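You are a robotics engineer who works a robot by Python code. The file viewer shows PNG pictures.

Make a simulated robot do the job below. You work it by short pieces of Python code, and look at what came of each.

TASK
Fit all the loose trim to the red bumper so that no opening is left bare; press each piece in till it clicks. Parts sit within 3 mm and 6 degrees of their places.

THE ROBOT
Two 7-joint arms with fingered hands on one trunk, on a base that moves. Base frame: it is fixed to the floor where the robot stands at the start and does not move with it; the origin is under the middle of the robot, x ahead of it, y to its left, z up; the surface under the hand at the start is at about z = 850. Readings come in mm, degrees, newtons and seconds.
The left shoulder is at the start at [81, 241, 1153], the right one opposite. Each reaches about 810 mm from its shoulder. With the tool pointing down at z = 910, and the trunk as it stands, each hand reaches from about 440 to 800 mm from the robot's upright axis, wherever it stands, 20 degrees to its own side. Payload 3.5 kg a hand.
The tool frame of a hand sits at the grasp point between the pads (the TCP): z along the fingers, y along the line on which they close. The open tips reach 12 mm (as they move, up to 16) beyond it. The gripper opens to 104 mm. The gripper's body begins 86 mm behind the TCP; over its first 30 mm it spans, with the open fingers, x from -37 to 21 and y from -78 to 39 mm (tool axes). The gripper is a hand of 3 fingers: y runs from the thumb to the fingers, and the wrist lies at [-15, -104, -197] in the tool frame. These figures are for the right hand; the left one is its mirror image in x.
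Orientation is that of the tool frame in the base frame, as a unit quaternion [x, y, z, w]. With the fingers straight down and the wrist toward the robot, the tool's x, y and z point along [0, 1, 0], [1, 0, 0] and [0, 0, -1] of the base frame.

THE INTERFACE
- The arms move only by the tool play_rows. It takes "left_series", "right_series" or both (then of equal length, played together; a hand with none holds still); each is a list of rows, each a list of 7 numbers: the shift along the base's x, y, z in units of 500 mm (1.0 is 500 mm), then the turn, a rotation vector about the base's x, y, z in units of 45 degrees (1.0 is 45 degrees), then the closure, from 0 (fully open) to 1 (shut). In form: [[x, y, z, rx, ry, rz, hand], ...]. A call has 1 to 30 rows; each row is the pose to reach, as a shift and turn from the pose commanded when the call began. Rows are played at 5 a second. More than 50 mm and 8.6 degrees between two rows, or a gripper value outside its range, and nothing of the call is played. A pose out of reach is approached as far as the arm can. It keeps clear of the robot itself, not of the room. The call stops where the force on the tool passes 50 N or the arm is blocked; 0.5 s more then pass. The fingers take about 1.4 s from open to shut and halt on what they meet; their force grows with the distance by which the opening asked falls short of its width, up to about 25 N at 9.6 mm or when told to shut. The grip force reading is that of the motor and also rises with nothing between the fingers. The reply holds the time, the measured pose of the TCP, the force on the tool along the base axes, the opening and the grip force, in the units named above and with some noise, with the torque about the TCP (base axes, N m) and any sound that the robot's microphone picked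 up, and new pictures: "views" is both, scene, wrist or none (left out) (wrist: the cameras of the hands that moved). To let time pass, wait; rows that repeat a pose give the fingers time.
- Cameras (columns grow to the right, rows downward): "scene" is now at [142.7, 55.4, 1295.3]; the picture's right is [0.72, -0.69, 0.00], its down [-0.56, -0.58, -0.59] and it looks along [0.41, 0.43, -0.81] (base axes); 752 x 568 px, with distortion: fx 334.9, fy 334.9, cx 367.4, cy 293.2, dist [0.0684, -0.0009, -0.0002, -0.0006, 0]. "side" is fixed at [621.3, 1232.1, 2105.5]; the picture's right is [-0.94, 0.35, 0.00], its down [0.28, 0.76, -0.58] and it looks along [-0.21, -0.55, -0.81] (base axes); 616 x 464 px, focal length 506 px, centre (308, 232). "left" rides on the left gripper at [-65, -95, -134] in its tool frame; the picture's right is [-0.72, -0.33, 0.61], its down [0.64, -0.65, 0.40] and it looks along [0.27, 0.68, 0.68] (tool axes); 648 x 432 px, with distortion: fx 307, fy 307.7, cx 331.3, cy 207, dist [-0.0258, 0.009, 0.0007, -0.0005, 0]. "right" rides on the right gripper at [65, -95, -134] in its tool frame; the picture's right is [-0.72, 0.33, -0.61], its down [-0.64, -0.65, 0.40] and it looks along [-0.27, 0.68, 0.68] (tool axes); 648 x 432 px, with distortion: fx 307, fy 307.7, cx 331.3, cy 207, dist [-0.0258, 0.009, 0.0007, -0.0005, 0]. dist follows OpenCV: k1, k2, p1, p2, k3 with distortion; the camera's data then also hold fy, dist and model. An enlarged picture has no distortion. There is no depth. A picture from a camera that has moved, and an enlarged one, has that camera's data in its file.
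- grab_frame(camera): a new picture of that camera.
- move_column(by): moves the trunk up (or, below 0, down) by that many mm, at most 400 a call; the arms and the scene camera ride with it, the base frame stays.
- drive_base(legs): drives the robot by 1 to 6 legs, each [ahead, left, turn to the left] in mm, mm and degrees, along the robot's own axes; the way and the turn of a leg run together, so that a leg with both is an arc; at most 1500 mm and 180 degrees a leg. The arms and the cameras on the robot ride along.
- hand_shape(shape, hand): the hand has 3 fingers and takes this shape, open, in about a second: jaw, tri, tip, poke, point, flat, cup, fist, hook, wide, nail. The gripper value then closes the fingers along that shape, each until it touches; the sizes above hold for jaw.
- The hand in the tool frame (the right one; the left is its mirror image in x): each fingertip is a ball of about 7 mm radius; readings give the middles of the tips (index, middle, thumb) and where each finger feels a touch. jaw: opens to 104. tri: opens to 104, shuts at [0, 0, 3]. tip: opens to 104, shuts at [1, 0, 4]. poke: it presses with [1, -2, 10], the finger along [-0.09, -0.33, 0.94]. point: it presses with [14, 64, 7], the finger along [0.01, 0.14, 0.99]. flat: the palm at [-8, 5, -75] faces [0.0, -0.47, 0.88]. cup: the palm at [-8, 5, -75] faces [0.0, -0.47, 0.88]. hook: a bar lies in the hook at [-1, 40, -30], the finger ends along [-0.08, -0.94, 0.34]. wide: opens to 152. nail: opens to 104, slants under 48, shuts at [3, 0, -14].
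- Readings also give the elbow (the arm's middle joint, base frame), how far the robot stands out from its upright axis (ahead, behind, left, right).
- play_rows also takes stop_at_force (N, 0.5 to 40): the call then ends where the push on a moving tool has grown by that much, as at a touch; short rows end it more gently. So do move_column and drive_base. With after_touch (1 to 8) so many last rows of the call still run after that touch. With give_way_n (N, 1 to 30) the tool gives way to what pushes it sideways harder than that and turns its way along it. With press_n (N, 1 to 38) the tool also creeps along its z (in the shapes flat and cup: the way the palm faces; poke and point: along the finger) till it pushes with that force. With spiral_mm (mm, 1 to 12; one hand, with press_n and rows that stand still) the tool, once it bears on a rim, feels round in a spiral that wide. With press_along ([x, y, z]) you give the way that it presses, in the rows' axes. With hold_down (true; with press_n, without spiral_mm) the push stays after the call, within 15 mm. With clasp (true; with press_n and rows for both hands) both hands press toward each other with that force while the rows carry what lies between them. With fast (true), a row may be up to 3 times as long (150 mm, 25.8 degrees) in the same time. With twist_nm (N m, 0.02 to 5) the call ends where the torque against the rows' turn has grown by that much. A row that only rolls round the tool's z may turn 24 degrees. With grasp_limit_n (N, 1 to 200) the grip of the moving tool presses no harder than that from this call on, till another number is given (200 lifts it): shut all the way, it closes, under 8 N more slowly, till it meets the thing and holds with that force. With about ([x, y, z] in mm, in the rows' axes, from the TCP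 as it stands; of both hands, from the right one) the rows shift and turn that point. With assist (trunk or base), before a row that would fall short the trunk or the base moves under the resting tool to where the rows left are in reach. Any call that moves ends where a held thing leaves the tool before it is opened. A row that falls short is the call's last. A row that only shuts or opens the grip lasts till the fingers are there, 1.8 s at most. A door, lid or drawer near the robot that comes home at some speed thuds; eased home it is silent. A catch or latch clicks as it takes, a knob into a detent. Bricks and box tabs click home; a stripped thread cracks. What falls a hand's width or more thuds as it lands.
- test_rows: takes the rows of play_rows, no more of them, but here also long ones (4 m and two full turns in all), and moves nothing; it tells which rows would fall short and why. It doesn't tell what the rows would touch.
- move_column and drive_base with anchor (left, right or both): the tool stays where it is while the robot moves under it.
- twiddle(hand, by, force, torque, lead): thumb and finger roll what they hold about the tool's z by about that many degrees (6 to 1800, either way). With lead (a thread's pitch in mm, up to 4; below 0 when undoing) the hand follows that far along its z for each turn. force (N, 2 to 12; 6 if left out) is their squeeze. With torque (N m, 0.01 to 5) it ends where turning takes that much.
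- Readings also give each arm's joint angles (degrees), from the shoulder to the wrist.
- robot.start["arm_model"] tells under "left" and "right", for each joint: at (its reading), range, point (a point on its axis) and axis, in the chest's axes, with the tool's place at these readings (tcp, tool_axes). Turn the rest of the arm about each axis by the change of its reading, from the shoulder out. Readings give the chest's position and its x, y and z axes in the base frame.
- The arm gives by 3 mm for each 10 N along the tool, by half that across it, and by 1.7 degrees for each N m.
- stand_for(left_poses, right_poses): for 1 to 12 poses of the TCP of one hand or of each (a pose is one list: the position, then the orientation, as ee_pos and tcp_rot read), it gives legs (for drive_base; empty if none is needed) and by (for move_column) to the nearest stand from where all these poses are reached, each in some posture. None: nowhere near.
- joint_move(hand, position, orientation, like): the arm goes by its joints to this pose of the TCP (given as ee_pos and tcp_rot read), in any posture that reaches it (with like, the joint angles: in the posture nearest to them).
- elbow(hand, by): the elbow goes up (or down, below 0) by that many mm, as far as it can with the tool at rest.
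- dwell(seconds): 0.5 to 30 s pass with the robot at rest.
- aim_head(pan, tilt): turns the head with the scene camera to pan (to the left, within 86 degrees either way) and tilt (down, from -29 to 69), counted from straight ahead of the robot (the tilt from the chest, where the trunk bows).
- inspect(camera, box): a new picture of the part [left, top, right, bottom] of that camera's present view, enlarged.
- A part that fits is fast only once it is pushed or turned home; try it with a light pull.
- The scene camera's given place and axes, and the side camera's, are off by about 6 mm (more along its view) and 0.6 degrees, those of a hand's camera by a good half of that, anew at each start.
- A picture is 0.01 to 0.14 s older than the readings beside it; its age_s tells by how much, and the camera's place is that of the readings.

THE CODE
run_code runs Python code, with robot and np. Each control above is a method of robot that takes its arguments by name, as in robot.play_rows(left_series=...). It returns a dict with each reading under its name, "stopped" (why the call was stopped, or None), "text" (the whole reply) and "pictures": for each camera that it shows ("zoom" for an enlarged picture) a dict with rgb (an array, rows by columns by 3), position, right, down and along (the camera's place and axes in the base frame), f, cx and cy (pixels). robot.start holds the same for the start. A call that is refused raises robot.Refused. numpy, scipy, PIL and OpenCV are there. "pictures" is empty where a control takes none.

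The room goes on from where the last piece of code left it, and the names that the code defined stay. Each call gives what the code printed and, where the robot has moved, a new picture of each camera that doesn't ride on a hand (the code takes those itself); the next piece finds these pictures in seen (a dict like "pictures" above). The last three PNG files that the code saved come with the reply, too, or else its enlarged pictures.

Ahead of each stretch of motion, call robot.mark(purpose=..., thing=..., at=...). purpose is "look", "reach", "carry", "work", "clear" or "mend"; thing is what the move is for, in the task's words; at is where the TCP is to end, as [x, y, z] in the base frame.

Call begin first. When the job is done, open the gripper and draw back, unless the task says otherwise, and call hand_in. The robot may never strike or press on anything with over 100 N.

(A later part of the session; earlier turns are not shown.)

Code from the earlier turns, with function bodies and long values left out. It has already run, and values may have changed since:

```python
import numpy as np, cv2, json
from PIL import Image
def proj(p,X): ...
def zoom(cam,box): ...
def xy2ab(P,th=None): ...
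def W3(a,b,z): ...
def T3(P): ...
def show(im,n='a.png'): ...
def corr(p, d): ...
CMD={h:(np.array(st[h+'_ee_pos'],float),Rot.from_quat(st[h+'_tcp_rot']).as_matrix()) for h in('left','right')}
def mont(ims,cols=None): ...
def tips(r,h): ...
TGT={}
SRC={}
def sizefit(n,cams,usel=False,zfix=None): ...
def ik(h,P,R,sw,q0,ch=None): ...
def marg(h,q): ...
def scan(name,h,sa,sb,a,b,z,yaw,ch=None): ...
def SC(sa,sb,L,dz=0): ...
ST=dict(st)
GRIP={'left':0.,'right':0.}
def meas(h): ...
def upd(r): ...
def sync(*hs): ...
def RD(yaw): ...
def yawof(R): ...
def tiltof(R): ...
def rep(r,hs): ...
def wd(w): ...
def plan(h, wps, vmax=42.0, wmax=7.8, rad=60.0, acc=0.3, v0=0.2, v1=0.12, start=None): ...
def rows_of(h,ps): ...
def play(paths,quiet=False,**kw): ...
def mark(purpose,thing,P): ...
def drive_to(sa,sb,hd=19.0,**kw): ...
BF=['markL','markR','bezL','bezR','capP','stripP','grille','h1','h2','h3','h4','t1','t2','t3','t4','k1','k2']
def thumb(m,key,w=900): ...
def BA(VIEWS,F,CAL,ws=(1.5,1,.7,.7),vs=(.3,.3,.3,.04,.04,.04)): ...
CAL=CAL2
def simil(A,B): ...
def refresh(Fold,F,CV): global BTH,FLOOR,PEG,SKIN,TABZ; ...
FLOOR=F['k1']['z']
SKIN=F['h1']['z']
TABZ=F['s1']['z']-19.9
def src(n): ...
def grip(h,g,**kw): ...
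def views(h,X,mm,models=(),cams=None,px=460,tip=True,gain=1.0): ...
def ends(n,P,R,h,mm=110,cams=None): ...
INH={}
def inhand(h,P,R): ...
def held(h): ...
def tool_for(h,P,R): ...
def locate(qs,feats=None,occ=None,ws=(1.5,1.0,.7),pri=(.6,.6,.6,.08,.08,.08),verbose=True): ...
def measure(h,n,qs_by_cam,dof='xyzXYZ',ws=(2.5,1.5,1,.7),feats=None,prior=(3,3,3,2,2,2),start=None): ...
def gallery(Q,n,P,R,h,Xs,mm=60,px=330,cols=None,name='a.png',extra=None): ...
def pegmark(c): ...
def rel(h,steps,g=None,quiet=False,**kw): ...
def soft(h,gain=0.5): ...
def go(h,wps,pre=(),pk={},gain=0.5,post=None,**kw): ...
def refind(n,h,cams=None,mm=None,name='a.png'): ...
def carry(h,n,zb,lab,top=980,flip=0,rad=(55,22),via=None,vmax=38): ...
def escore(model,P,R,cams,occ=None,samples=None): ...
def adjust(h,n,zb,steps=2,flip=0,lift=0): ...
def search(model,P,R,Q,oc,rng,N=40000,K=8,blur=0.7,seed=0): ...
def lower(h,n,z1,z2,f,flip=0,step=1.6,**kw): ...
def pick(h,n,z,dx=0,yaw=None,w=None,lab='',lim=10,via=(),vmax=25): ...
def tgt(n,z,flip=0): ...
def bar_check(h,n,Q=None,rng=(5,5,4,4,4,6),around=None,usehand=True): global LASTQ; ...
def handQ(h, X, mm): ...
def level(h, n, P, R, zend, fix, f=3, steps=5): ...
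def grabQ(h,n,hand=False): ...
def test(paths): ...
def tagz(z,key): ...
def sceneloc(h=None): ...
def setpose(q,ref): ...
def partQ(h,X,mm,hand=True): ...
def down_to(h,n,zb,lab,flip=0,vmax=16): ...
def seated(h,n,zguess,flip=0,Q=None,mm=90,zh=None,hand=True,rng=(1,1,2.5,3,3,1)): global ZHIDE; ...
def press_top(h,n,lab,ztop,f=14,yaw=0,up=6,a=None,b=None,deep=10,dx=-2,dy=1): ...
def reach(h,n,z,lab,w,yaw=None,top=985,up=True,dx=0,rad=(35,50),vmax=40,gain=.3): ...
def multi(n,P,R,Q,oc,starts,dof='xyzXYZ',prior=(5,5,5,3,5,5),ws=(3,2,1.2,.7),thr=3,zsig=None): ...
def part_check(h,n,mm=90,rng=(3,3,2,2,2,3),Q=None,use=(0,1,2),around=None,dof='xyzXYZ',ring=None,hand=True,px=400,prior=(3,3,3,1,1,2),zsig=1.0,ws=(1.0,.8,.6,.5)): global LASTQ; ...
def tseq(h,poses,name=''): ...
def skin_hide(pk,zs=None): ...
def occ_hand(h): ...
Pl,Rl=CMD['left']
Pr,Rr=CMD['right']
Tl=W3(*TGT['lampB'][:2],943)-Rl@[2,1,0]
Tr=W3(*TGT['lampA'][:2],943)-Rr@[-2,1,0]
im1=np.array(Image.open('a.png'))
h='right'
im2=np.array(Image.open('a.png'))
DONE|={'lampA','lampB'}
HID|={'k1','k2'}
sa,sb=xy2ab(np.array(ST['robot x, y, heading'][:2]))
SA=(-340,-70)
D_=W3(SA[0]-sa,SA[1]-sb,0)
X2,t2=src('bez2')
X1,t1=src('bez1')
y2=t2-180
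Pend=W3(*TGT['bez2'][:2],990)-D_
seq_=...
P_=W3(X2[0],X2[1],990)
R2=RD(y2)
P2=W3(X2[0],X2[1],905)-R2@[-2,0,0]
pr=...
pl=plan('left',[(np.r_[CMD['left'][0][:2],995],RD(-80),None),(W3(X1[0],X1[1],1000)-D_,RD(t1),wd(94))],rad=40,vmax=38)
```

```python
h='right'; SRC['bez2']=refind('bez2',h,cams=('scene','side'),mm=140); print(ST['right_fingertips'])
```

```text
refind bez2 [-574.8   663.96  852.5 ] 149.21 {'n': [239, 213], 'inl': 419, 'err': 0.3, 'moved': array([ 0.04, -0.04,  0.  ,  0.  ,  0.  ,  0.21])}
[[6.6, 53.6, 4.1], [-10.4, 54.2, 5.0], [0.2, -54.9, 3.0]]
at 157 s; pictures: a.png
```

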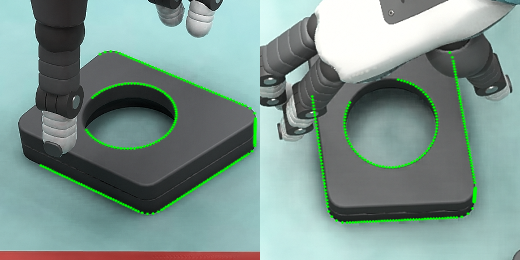

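```python
ok=pick(h,'bez2',874.1,dx=-2,yaw=y2,w=90,lab='bezel',lim=14,vmax=16)
if ok:
    P0,R0=CMD[h]; P_=np.r_[P0[:2],990]; mark('carry','bezel',tool_for(h,*tgt('bez2',928))[0])
    Pm=Pend+W3(-25,25,0); Pm[2]=992
    r=go(h,[(P_,RD(y2+4)),((P_+Pm)/2,RD(45)),(Pm,RD(118))],pk=dict(rad=[45,100],vmax=38,wmax=8.0),gain=.3)
    if r and not r['stopped']:
        print(ST[h+'_fingertips']); r=drive_to(*SA); rep(r,['left','right'])
```

```text
t=159.8 r: abz [-576.4   665.62  873.  ] yaw -31.18 tilt [-0.15  0.07] off [ 0.12  0.63 -1.1 ] F [-0.51  0.07  0.5 ] w 74.2 gf 14.5 q [ 92 -18 -96  39  50 -83  95] elb [-394.  399. 1110.]
    left_mean force : [0.17, -0.1, 0.02]
    right_mean force : [0.14, 0.16, 0.09]
    right_touch : [[6.3, 38.0, 3.5], [-10.5, 38.6, 3.8], [-0.9, -39.6, 2.7]]
    right joints allow a turn about the tool's z of : [0.0, -110.0]
tips [[6.5, 43.0, 4.4], [-10.9, 42.8, 4.4], [-0.3, -44.8, 3.4]]
t=165.1 r: abz [-243.33  556.96  991.3 ] yaw 118.03 tilt [-0.11 -0.01] off [-0.4  -0.42 -0.7 ] F [-0.33 -1.26 -0.5 ] w 74.1 gf 14.1 q [  94   46  -72   70  119 -102  -87] elb [ -79.  356. 1139.]
    right_touch : [[5.9, 37.6, 4.2], [-11.4, 37.4, 3.8], [-0.1, -40.1, 2.8]]
    right joints allow a turn about the tool's z of : [260.0, -90.0]
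[[6.6, 42.5, 3.7], [-10.9, 42.8, 4.4], [-0.3, -44.8, 3.4]]
stand [-339.19  -69.77] 19.2 None
t=167.0 l: abz [-732.03  645.49  999.9 ] yaw 42.62 tilt [-0.1   0.06] off [0. 0. 0.] F [0.   0.32 0.  ] w 96.1 gf 0.0 q [ 96  30 -68  45  43 -80  55] elb [-705.  283. 1149.]
t=167.0 r: abz [-65.13 440.82 991.2 ] yaw 117.52 tilt [0. 0.] off [0. 0. 0.] F [ 0.57  0.44 -1.1 ] w 74.1 gf 14.2 q [  94   46  -72   70  119 -102  -87] elb [ 100.  238. 1139.]
    right_touch : [[6.2, 38.2, 3.5], [-10.8, 37.7, 4.2], [-0.5, -39.6, 2.9]]
at 167 s; pictures: scene, side
```

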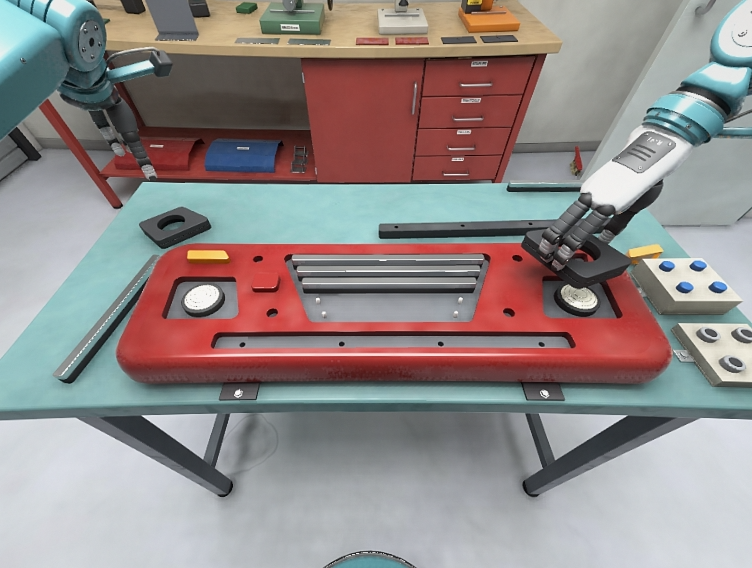

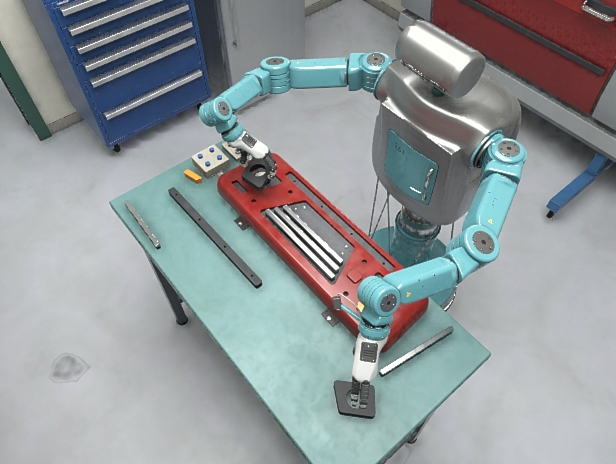

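```python
def sceneloc(h=None):
    p=corr(robot.grab_frame(camera='scene')['pictures']['scene'],CAL['S']); uv=proj(p,W3([-640,-640,15,15],[325,512,325,512],SKIN))
    l,r_=max(0,uv[:,0].min()-5),min(752,uv[:,0].max()+5); w=max((r_-l)/3+8,(np.ptp(uv[:,1])+8)*752/568); hh=w*568/752; v=np.clip(uv[:,1].mean(),hh/2,568-hh/2)
    qs=[tagz(zoom('scene',[x,v-hh/2,x+w,v+hh/2]),'S') for x in np.linspace(l,r_-w,3)]
    return locate(qs,feats=[f for f in BF if f not in HID],occ=occ_hand(h) if h else None,ws=(2.5,1.5,1,.7),pri=(1,1,1,.1,.1,.1))
soft('left',.5);soft('right',.3)
Ph,Rh=tool_for('right',*tgt('bez2',930.5))
pr=plan('right',[(Ph+[0,0,22],Rh),(Ph,Rh)],rad=14,vmax=16)
R1=RD(t1); P1=W3(X1[0],X1[1],905)-R1@[2,0,0]
pl=plan('left',[(P1,R1,None)],vmax=12)
print(len(pr),len(pl))
if test({'left':pl,'right':pr}):
    mark('carry','bezel',Ph); r=play({'left':pl,'right':pr})
h='right'; P,R=part_check(h,'bez2',mm=135,ring=['bezR'],px=480)
```

```text
13 11
t=169.9 l: abz [-734.83  646.56  904.3 ] yaw 42.62 tilt [-0.1   0.06] off [-0.4  -0.16 -0.7 ] F [ 0.15 -1.11 -0.6 ] w 96.1 gf 0.0 q [ 87  29 -69  43  40 -71  59] elb [-703.  281. 1101.]
t=169.9 r: abz [-38.35 417.85 951.9 ] yaw -179.88 tilt [0. 0.] off [ 1.5   0.11 -0.2 ] F [-0.25  0.51 -0.2 ] w 74.1 gf 13.8 q [ 108   36 -107   68  120 -114 -148] elb [  57.  270. 1184.]
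    right_touch : [[6.1, 38.4, 4.5], [-11.0, 38.4, 4.1], [-0.5, -40.2, 2.9]]
    left joints allow a turn about the tool's z of : [60.0, -20.0]
    right joints allow a turn about the tool's z of : [300.0, -30.0]
  locate S [ 0.07  0.38  0.03  0.03 -0.01  0.01] n 910 inl 906
  locate R [-4.14 -0.69 -2.25 -0.06  0.2  -0.  ] n 222 inl 189
bez2 rot [ 0.38 -0.85  0.53] off target [ 1.51  1.01 18.8 ] [217, 220, 172] 571 0.25 in hand [-1.99 -0.89 20.73]
at 170 s; pictures: scene, side, a.png
```

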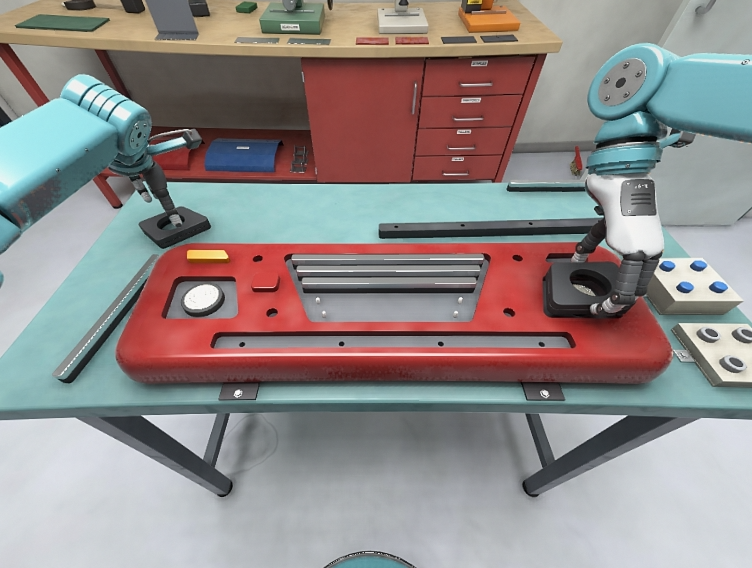

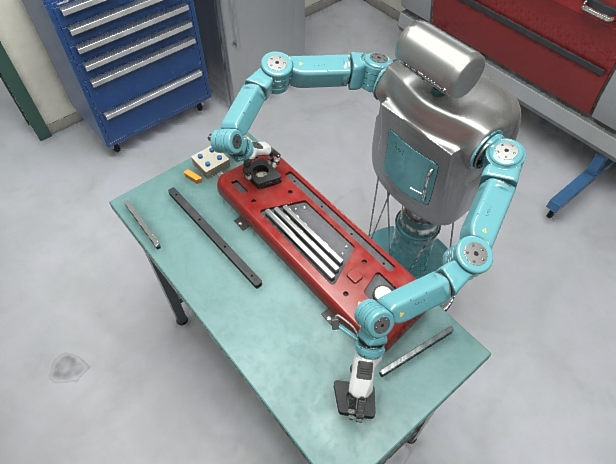

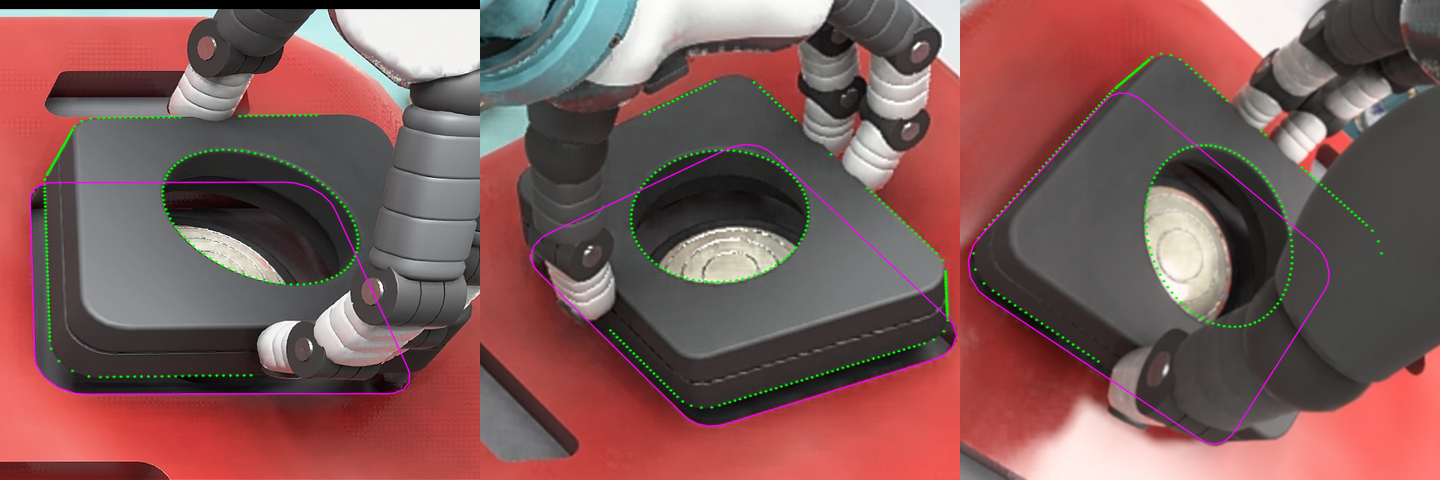

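```python
P,R=part_check(h,'bez2',mm=135,ring=['bezR'],Q=LASTQ,use=(0,1),rng=(1,1,1,1,1,1))
ps=adjust(h,'bez2',926.2,steps=3); mark('carry','bezel',ps[-1][0]); r=play({h:ps})
HID|={'bezR'}
P,R=part_check(h,'bez2',mm=135,ring=['bezR'],hand=False,rng=(1.5,1.5,1,1,1,1))
```

```text
bez2 rot [ 0.25 -1.07  0.54] off target [ 1.67  0.91 18.89] [216, 219] 430 0.19 in hand [-1.83 -0.8  20.65]
t=170.9 r: abz [-40.76 416.99 947.6 ] yaw -179.94 tilt [0.   0.99] off [-1.13 -0.04  0.79] F [-0.18  0.7  -0.6 ] w 74.1 gf 13.6 q [ 108   36 -107   68  120 -113 -148] elb [  60.  269. 1179.]
    right_touch : [[6.3, 36.9, 3.5], [-10.8, 37.4, 3.2], [0.2, -40.1, 2.9]]
    right joints allow a turn about the tool's z of : [300.0, -30.0]
  locate S [ 0.1   0.32 -0.04  0.02 -0.01  0.01] n 833 inl 832
bez2 rot [ 0.2  -0.11  0.37] off target [ 0.04  0.55 14.23] [211, 234] 419 0.15 in hand [-0.69 -1.29 21.02]
at 171 s; pictures: scene, side, a.png
```

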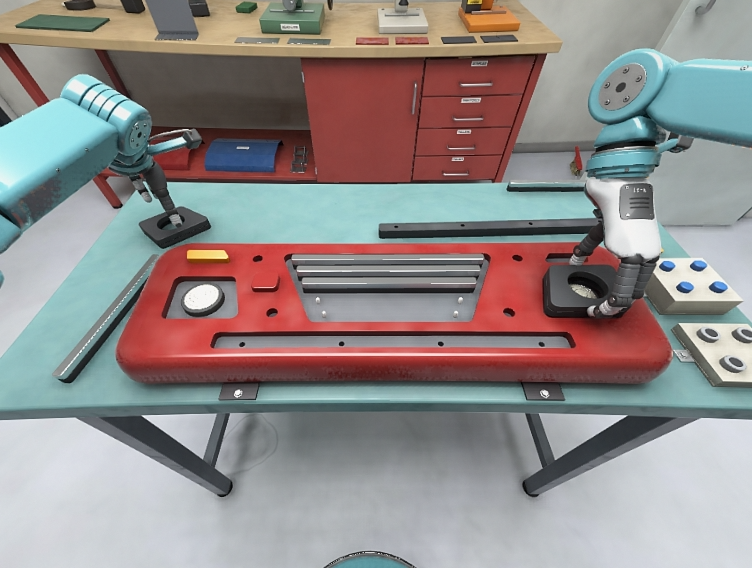

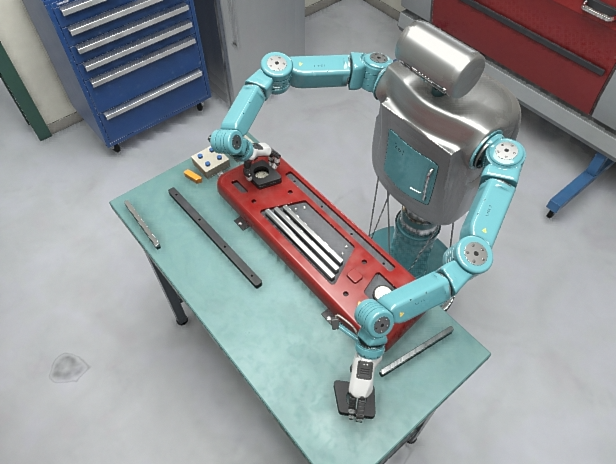

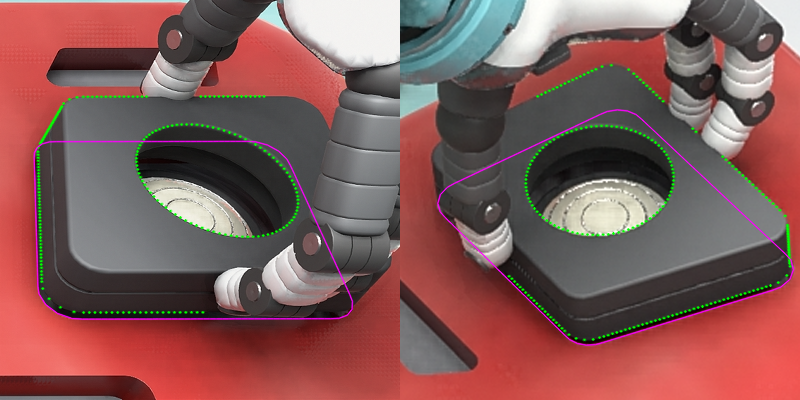

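```python
mark('work','bezel',CMD[h][0]-[0,0,14])
r=rel(h,[(0,-.5,-z) for z in np.r_[.8,2,3.5,5,6.5,8.5,10.5,12.5,14.5,16.5,18.5]],stop_at_force=10); print('bottom',held(h)[0][2],T3(tips(ST,h))[:,2])
```

```text
STOPPED: stopped in row 11 (right hand): the force on the tool changed by as much as was asked; the commanded pose now lies on the row's line, as far along as the tool got
t=173.8 r: abz [-40.17 415.94 934.6 ] yaw -179.94 tilt [-0.16  1.01] off [0. 0. 0.] F [ 0.28 -0.1   2.  ] w 73.9 gf 14.0 q [ 106   36 -108   67  120 -112 -149] elb [  58.  270. 1174.]
    right_touch : [[6.2, 37.9, 3.9], [-10.1, 38.7, 5.8], [0.1, -39.7, 2.3]]
    right joints allow a turn about the tool's z of : [300.0, -30.0]
    stopped in row 11 (right hand) : the force on the tool changed by as much as was asked; the commanded pose now lies on the row's line, as far along as the tool got
bottom 913.5902192686469 [930.9  930.51 931.08]
at 174 s; pictures: scene, side
```

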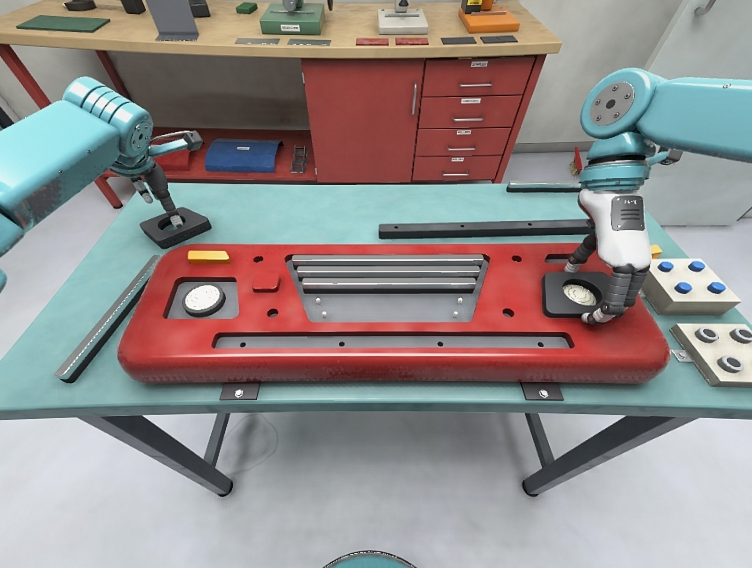

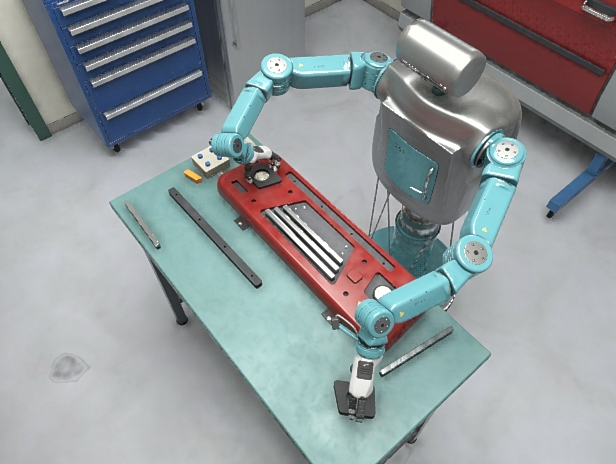

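```python
r=rel(h,[(0,0,-z) for z in np.r_[2,4,5.5,7]]); print('bottom',held(h)[0][2],T3(tips(ST,h))[:,2])
```

```text
t=174.8 r: abz [-41.68 417.09 933.4 ] yaw -179.78 tilt [-0.32  1.04] off [-1.51  1.15  5.8 ] F [ 1.19 -1.15 16.2 ] w 73.8 gf 14.1 q [ 106   36 -107   67  119 -112 -149] elb [  55.  268. 1176.]
    right_touch : [[6.8, 38.8, 4.1], [-8.0, 40.8, 9.0], [1.0, -42.9, 5.4]]
    right joints allow a turn about the tool's z of : [300.0, -30.0]
bottom 912.3873865311422 [929.82 929.44 929.76]
at 175 s; pictures: scene, side
```

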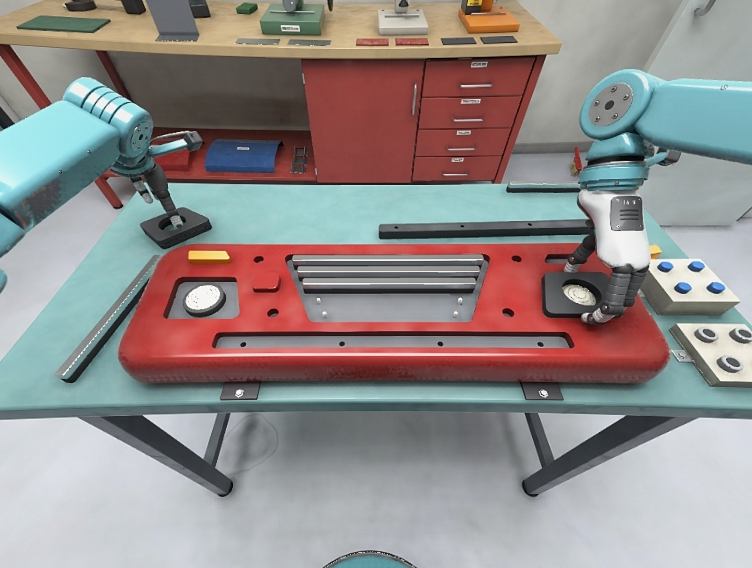

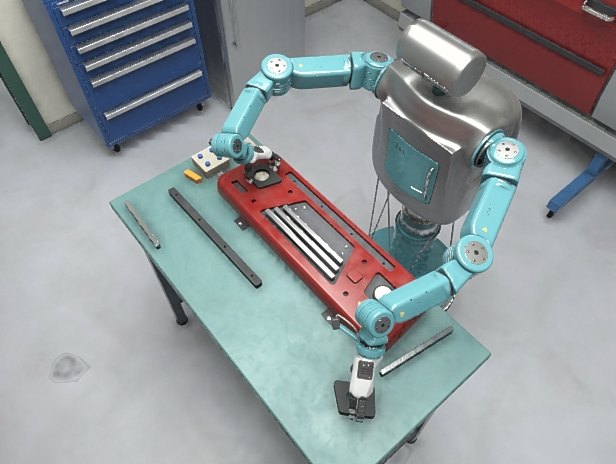

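```python
def press_face(h,n,lab,w,ztop,f=18,deep=13,unload=0,wopen=86):
    P0,R0=CMD[h]; Pc=W3(*TGT[n][:2],ztop+9.6)-R0@[-2*(1 if h=='right' else -1),-.5,0]; mark('work',lab,Pc); u=np.array([0,0,unload])
    zt_=Pc[2]+5; z0=P0[2]+unload
    ps=[(P0+u,R0,wd(wopen-12)),(P0+u+[0,0,1],R0,wd(wopen)),(np.r_[P0[:2],z0+5],R0,wd(wopen)),(np.r_[P0[:2],(z0+5+zt_)/2+1],R0,wd(wopen)),(np.r_[Pc[:2],zt_],R0,wd(wopen)),(np.r_[Pc[:2],zt_],R0,wd(w))]
    play({h:ps},quiet=True)
    return rel(h,[(0,0,-z) for z in np.arange(2,5+deep+.1,2.)],stop_at_force=f)
r=press_face(h,'bez2','bezel',50,935.1,unload=6)
```

```text
STOPPED: stopped in row 8 (right hand): the force on the tool changed by as much as was asked; the commanded pose now lies on the row's line, as far along as the tool got
t=180.0 r: abz [-40.49 418.69 943.6 ] yaw -179.94 tilt [-0.35  0.88] off [0. 0. 0.] F [0.38 0.19 3.8 ] w 49.4 gf 0.0 q [ 106   36 -106   66  119 -114 -149] elb [  57.  268. 1177.]
    right_touch : [[9.9, 33.8, 11.9], None, None]
    right joints allow a turn about the tool's z of : [300.0, -30.0]
    heard : snap
    stopped in row 8 (right hand) : the force on the tool changed by as much as was asked; the commanded pose now lies on the row's line, as far along as the tool got
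at 180 s; pictures: scene, side
```

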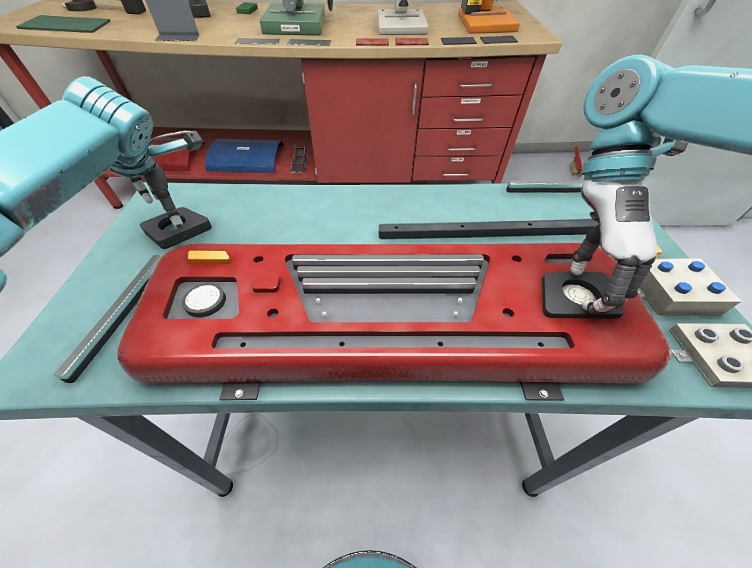

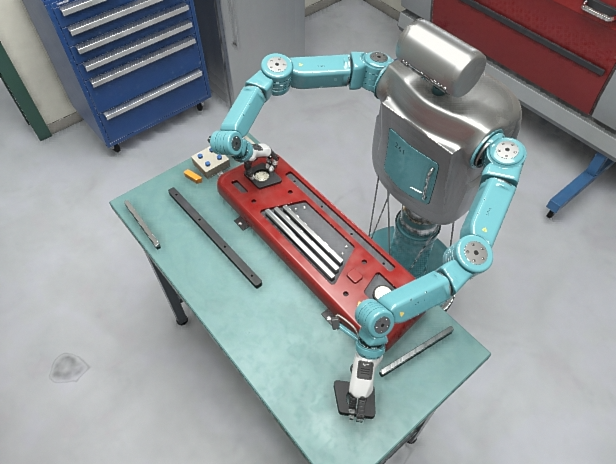

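```python
DONE.add('bez2')
SRC['bez1']=refind('bez1','left',cams=('scene','side'),mm=140)
X1,t1=src('bez1'); Xm,tm=src('mk1'); soft('left',.5)
R1=RD(t1); P1=W3(X1[0],X1[1],874.1)-R1@[2,0,0]
Rm=RD(tm); Pm=W3(Xm[0],Xm[1],925)-Rm@[9,-1.5,0]
P0=CMD['right'][0]
pr=plan('right',[(np.r_[P0[:2],985],RD(172),None),(W3(60,500,990),RD(95),wd(36)),(np.r_[Pm[:2],975],RD(tm+6),wd(26)),(Pm,Rm,None)],rad=[25,80,30],vmax=30,wmax=8.2)
pl=plan('left',[(P1,R1,wd(90))],vmax=10,v0=.3,v1=.2)
print(len(pr),len(pl))
if test({'left':pl,'right':pr}):
    mark('reach','bezel and amber marker',P1); r=play({'left':pl,'right':pr},quiet=True); rep(r,['right'])
    h='left'; r=grip(h,1.0,grasp_limit_n=14); p,r_=SRC['bez1']; Pt,Rt=CMD[h]; tp=np.array(ST[h+'_fingertips'])
    pin=Rt.T@(p-Pt); pin[1]=(tp[:2,1].mean()+tp[2,1])/2; INH[h]=(pin,Rt.T@r_)
    if ST[h+'_grip_width']>60: r=carry(h,'bez1',931,'bezel',top=988,rad=(45,22),vmax=34)
```

```text
refind bez1 [-735.87  645.58  852.5 ] 42.74 {'n': [260, 161], 'inl': 301, 'err': 0.38, 'moved': array([ 0.03,  0.21,  0.  ,  0.  ,  0.  , -0.08])}
25 6
t=185.5 r: abz [159.96 568.39 924.5 ] yaw 14.54 tilt [-0.01 -0.16] off [ 0.44 -0.78 -0.5 ] F [-0.12  0.25 -0.2 ] w 25.6 gf 0.1 q [ 111   54 -122   50  130  -44  -33] elb [ 132.  204. 1172.]
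    left joints allow a turn about the tool's z of : [50.0, -10.0]
    right joints allow a turn about the tool's z of : [110.0, -10.0]
t=186.6 l: abz [-734.    647.44  872.8 ] yaw 42.62 tilt [-0.1   0.06] off [ 0.4   0.51 -1.3 ] F [ 0.01  0.63 -0.3 ] w 74.1 gf 13.9 q [ 84  28 -69  41  40 -67  60] elb [-696.  280. 1087.]
    left_mean force : [0.18, -0.14, -0.31]
    left_touch : [[-6.7, 37.0, 3.6], [10.9, 37.6, 3.9], [0.0, -41.2, 3.6]]
    right_mean force : [-0.12, -0.01, -0.03]
    left joints allow a turn about the tool's z of : [50.0, -10.0]
tips [[-6.5, 42.8, 4.0], [10.5, 42.5, 4.7], [-0.4, -46.4, 3.2]]
t=190.1 l: abz [-584.84  415.97  952.5 ] yaw 0.54 tilt [-0.39  0.14] off [-1.13 -0.23 -0.1 ] F [ 0.16 -0.16 -1.1 ] w 73.2 gf 13.4 q [ 77  62 -65 129  52 -84  63] elb [-832.  167. 1106.]
    left_touch : [[-6.2, 37.6, 3.4], [10.4, 38.0, 4.7], [0.2, -39.6, 2.5]]
    left joints allow a turn about the tool's z of : [220.0, -110.0]
at 190 s; pictures: scene, side, a.png
```

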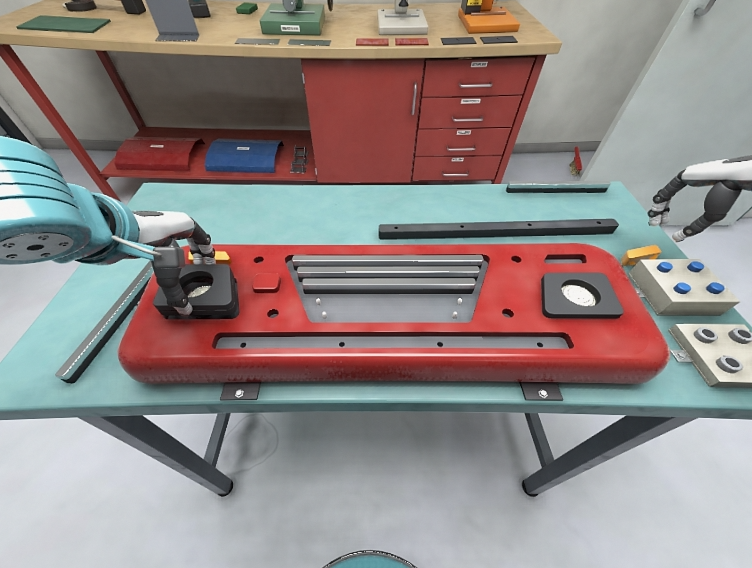

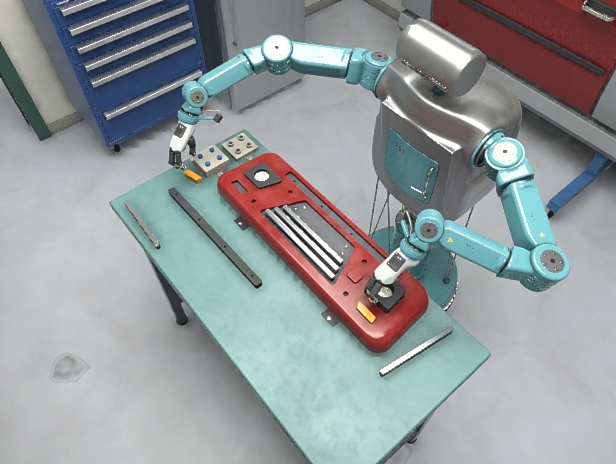

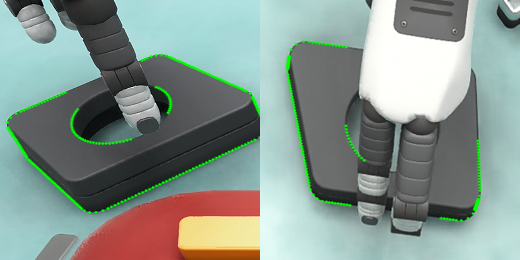

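```python
HID|={'bezL'}
h='left'; P,R=part_check(h,'bez1',mm=135,ring=['bezL'],hand=False,px=480)
```

```text
locate S [ 0.22  0.36  0.09  0.02 -0.02  0.01] n 717 inl 715
bez1 rot [-0.07 -0.5   0.43] off target [-0.74  0.36 19.82] [188, 107] 286 0.35 in hand [ 1.56 -1.15 20.32]
at 190 s; pictures: a.png
```

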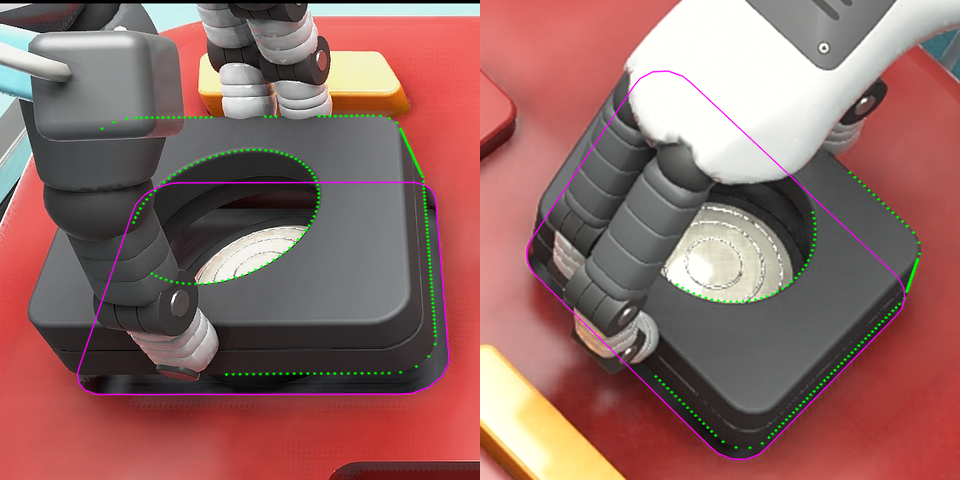

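```python
ps=adjust(h,'bez1',926.2,steps=3); mark('carry','bezel',ps[-1][0]); r=play({h:ps})
P,R=part_check(h,'bez1',mm=135,ring=['bezL'],hand=False,rng=(1.5,1.5,1,1,1,1),px=330)
```

```text
t=191.0 l: abz [-583.89  415.96  945.7 ] yaw 0.06 tilt [0.2  0.71] off [ 0.03  0.37 -0.8 ] F [ 1.11  0.46 -0.2 ] w 73.2 gf 14.3 q [ 76  62 -65 129  50 -83  63] elb [-830.  165. 1100.]
    left_touch : [[-5.5, 37.5, 4.2], [11.8, 39.2, 4.4], [0.3, -40.1, 2.5]]
    left joints allow a turn about the tool's z of : [220.0, -110.0]
  locate S [ 0.19  0.36  0.07  0.02 -0.02  0.  ] n 717 inl 716
bez1 rot [ 0.69  0.27 -0.33] off target [ 0.03  0.63 12.33] [177, 135] 271 0.34 in hand [ 1.52 -1.09 21.01]
at 191 s; pictures: scene, side, a.png
```

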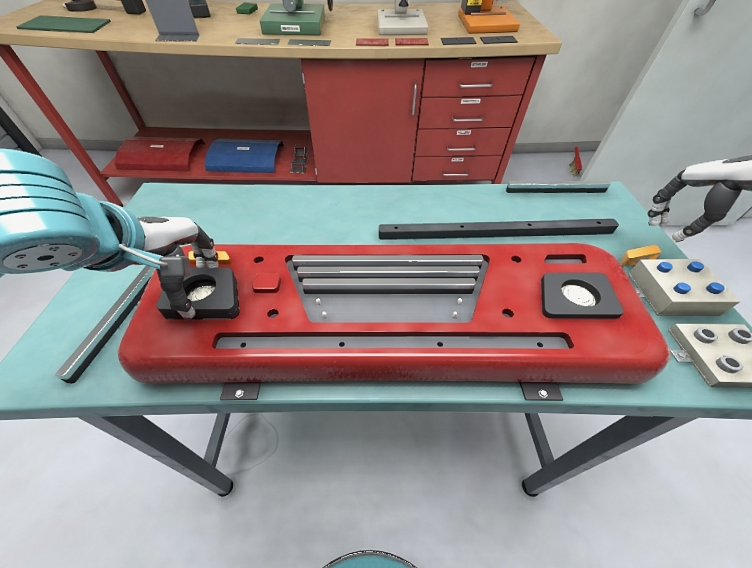

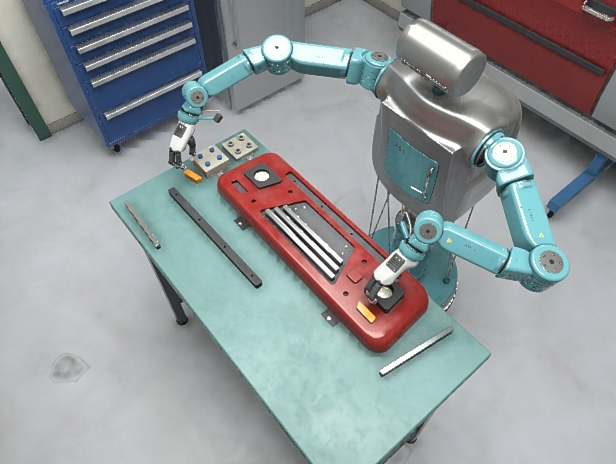

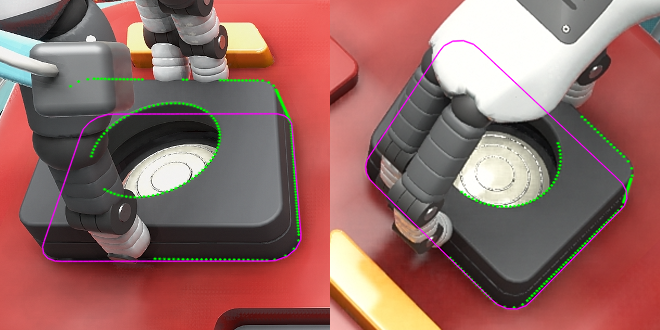

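```python
mark('work','bezel',tool_for(h,*tgt('bez1',FLOOR))[0])
r=lower(h,'bez1',924.6,912.3,8,step=1.8); print('bottom',held(h)[0][2],T3(tips(ST,h))[:,2])
if held(h)[0][2]<915.5 and 'snap' not in str(r.get('heard')):
    r=press_face(h,'bez1','bezel',50,935.1,unload=1,wopen=83)
```

```text
t=193.1 l: abz [-583.23  415.73  934.8 ] yaw 0.79 tilt [-0.45  0.24] off [0.8  0.12 1.51] F [-0.45 -0.38  0.7 ] w 73.2 gf 13.6 q [ 74  61 -66 128  49 -82  64] elb [-831.  167. 1098.]
    left_touch : [[-6.3, 38.1, 4.5], [11.1, 38.4, 4.2], [-0.4, -40.3, 2.9]]
    left joints allow a turn about the tool's z of : [220.0, -110.0]
bottom 913.8015896602922 [930.44 930.33 931.96]
STOPPED: stopped in row 9 (left hand): the force on the tool changed by as much as was asked; the commanded pose now lies on the row's line, as far along as the tool got
t=198.3 l: abz [-582.57  414.55  943.7 ] yaw 0.79 tilt [0.03 0.16] off [0. 0. 0.] F [-0.77 -0.69  2.6 ] w 48.9 gf 0.1 q [ 75  62 -64 129  49 -84  64] elb [-829.  167. 1098.]
    left_touch : [[-10.5, 35.1, 13.1], [8.5, 31.8, 13.0], None]
    left joints allow a turn about the tool's z of : [220.0, -110.0]
    heard : snap
    stopped in row 9 (left hand) : the force on the tool changed by as much as was asked; the commanded pose now lies on the row's line, as far along as the tool got
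at 198 s; pictures: scene, side
```

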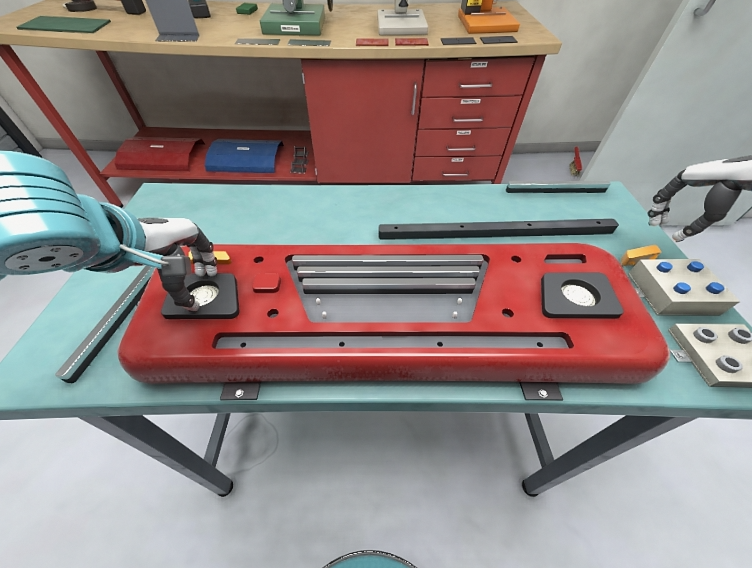

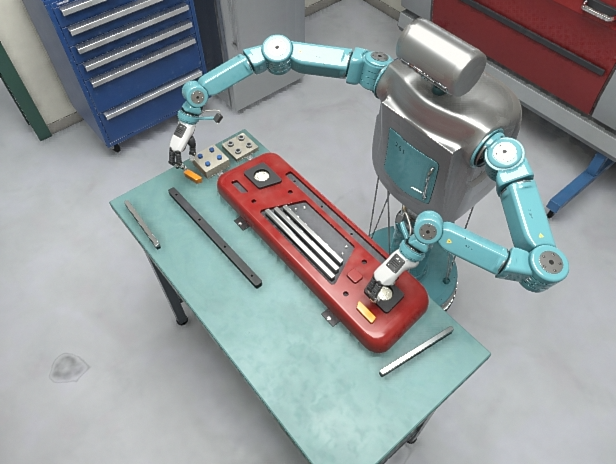

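```python
DONE.add('bez1')
SRC['barE']=refind('barE','left'); SRC['mk1']=refind('mk1','right',cams=('scene','side'),mm=90,name='b.png')
m,P,R,tot,e,inl=sizefit('barE',ends('barE',*SRC['barE'],'left'),usel=True,zfix=TABZ); print(T3(P),tot,e,inl)
XE,tE=src('barE'); RE=RD(tE); PE=W3(XE[0],XE[1],930)
pl=plan('left',[(np.r_[CMD['left'][0][:2],985],RD(8),None),(np.r_[PE[:2],980],RD(tE-8),wd(27)),(PE,RE,None)],rad=[25,30],vmax=30)
if test({'left':pl}):
    mark('reach','grille bar',PE); r=play({'left':pl})
```

```text
refind barE [-743.81  435.83  852.5 ] 82.26 {'n': [78, 27, 112, 112], 'inl': 294, 'err': 0.28, 'moved': array([-0.03,  0.02,  0.  ,  0.  ,  0.  ,  0.03])}
refind mk1 [151.3  565.32 852.5 ] 14.11 {'n': [127, 141], 'inl': 232, 'err': 0.22, 'moved': array([ 0.11, -0.15,  0.  ,  0.  ,  0.  , -0.3 ])}
[-744.17  436.39  851.03] [-0.62  1.4   0.97] 0.14688675278497623 0.9085872576177285
t=201.8 l: abz [-744.25  435.53  928.7 ] yaw 82.48 tilt [-0.3  -0.75] off [-0.44 -0.29 -1.3 ] F [0.03 0.09 0.  ] w 25.9 gf 0.0 q [  90   58  -83  103   54 -111  121] elb [-820.  189. 1128.]
    left joints allow a turn about the tool's z of : [260.0, -70.0]
at 202 s; pictures: scene, side, a.png, b.png
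```

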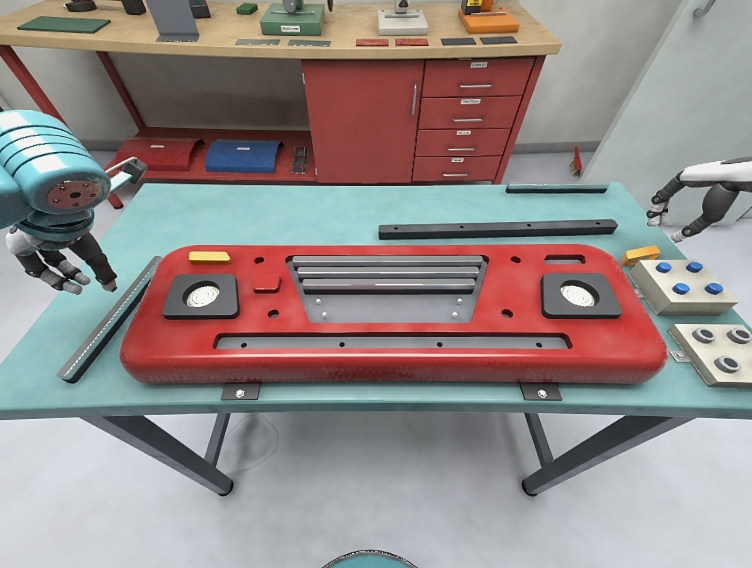

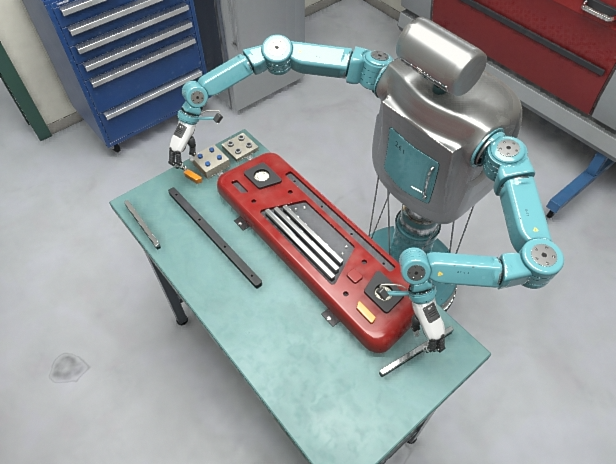

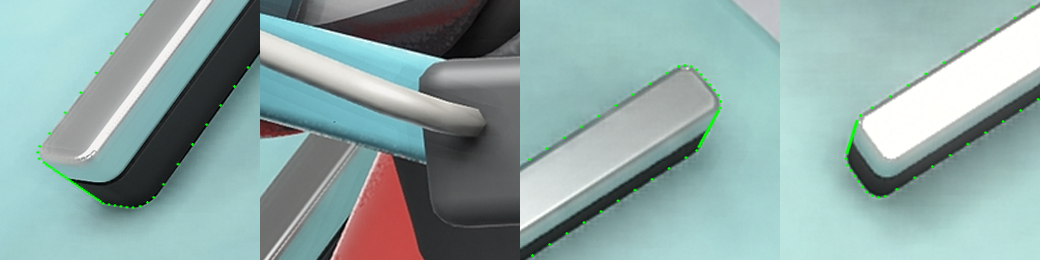

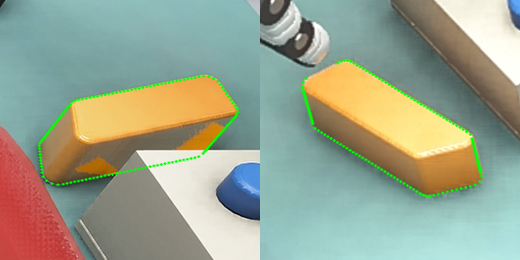

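```python
soft('left',.5);soft('right',.5)
Xm,tm=src('mk1'); Rm=RD(tm); Pm=W3(Xm[0],Xm[1],874.3)-Rm@[9,-1.0,0]; PE=W3(XE[0],XE[1],874.3)
pr=plan('right',[(Pm,Rm,wd(27))],vmax=8,v0=.5,v1=.4); pl=plan('left',[(PE,RE,wd(25))],vmax=8,v0=.5,v1=.4)
if test({'left':pl,'right':pr}):
    mark('reach','grille bar and amber marker',PE); r=play({'left':pl,'right':pr},stop_at_force=3,quiet=True)
    if r['stopped']: rep(r,['left','right'])
    else:
        r=upd(robot.play_rows(left_series=[[0,0,0,0,0,0,1.]],right_series=[[0,0,0,0,0,0,1.]],grasp_limit_n=10)); GRIP.update(left=1.,right=1.); rep(r,['left','right']); print(ST['left_fingertips'],ST['right_fingertips'])
def set_inh(h,n):
    p,r_=SRC[n]; Pt,Rt=CMD[h]; tp=np.array(ST[h+'_fingertips']); pin=Rt.T@(p-Pt); pin[1]=(tp[:2,1].mean()+tp[2,1])/2; INH[h]=(pin,Rt.T@r_)
```

```text
t=205.9 l: abz [-743.45  436.63  875.4 ] yaw 82.37 tilt [-0.33 -0.39] off [0.36 0.81 1.1 ] F [-0.29 -0.22  0.1 ] w 7.9 gf 10.2 q [  83   57  -85  101   50 -105  124] elb [-817.  192. 1111.]
t=205.9 r: abz [160.43 567.59 873.6 ] yaw 14.18 tilt [-0.25 -0.07] off [ 0.65 -0.9  -0.7 ] F [-0.44  0.26  0.  ] w 15.5 gf 10.0 q [ 100   52 -117   45  132  -40  -38] elb [ 125.  211. 1149.]
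    left_mean force : [0.03, 0.03, 0.19]
    left_touch : [[-6.3, 5.0, 3.4], [10.7, 5.3, 4.4], [-0.1, -9.2, 3.2]]
    right_mean force : [-0.02, -0.07, 0.0]
    right_touch : [[5.9, 9.3, 4.7], [-11.1, 9.4, 3.5], [0.1, -10.4, 3.5]]
    left joints allow a turn about the tool's z of : [260.0, -70.0]
    right joints allow a turn about the tool's z of : [10.0, -10.0]
[[-6.1, 9.9, 3.8], [11.3, 11.8, 3.7], [0.7, -13.8, 2.1]] [[6.7, 15.2, 4.2], [-11.3, 16.3, 4.2], [-0.2, -14.4, 3.5]]
at 206 s; pictures: scene, side
```

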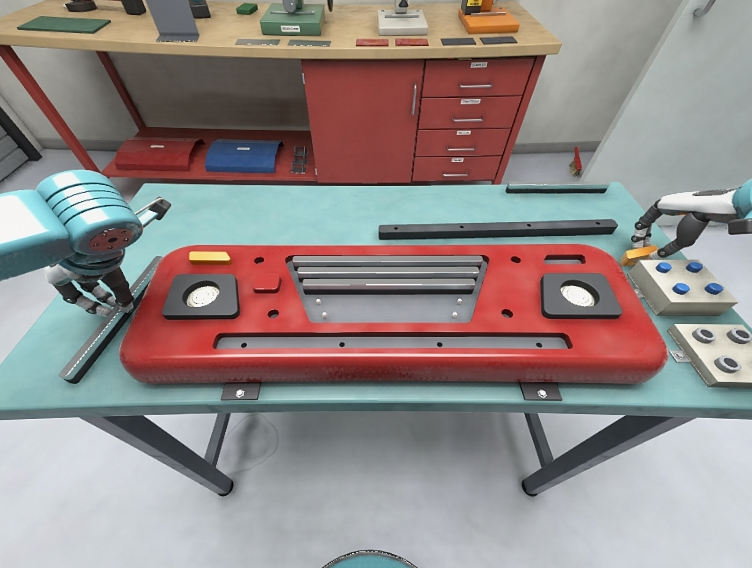

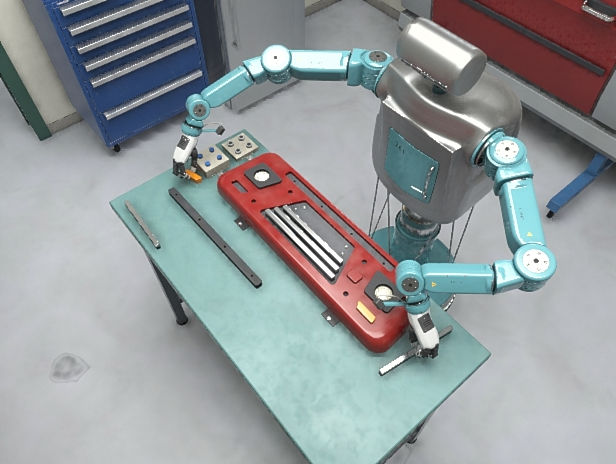

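```python
set_inh('left','barE'); set_inh('right','mk1')
ROLL=0;PITCH=0; Pr,Rr=tool_for('right',*tgt('mk1',928))
ROLL=9;PITCH=-1.1; Pl,Rl=tool_for('left',*tgt('barE',938,flip=1.2))
pr=plan('right',[(np.r_[CMD['right'][0][:2],985],None),(np.r_[Pr[:2],982],Rr),(Pr,Rr)],rad=[40,22],vmax=26)
pl=plan('left',[(np.r_[CMD['left'][0][:2],995],None),(np.r_[Pl[:2],990],Rl),(Pl,Rl)],rad=[35,20],vmax=34,wmax=6.5)
print(len(pr),len(pl))
if test({'left':pl,'right':pr}):
    mark('carry','grille bar and amber marker',Pl); r=play({'left':pl,'right':pr}); print(ST['left_fingertips'])
```

```text
16 21
t=210.5 l: abz [-313.76  412.    959.5 ] yaw 1.68 tilt [ 8.77 -1.09] off [ 0.65  0.79 -0.26] F [ 0.15 -0.79 -0.2 ] w 6.6 gf 9.8 q [ 111    9 -105  113   51  -87  112] elb [-596.  306. 1210.]
t=210.5 r: abz [-20.92 495.51 949.5 ] yaw 0.70 tilt [ 0.07 -0.09] off [ 0.48  0.27 -0.3 ] F [-0.64 -0.63 -0.5 ] w 15.5 gf 10.3 q [ 122   61 -122  106   67  -51   55] elb [ 153.  167. 1211.]
    left_touch : [[-5.6, 4.9, 3.7], [10.7, 4.6, 4.4], [0.1, -9.6, 2.6]]
    right_touch : [[5.5, 10.4, 4.3], [-10.8, 9.7, 4.5], [-1.0, -9.6, 3.1]]
    left joints allow a turn about the tool's z of : [70.0, -90.0]
    right joints allow a turn about the tool's z of : [160.0, -120.0]
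[[-6.1, 9.9, 3.8], [11.7, 10.0, 4.3], [0.7, -13.8, 2.1]]
at 211 s; pictures: scene, side
```

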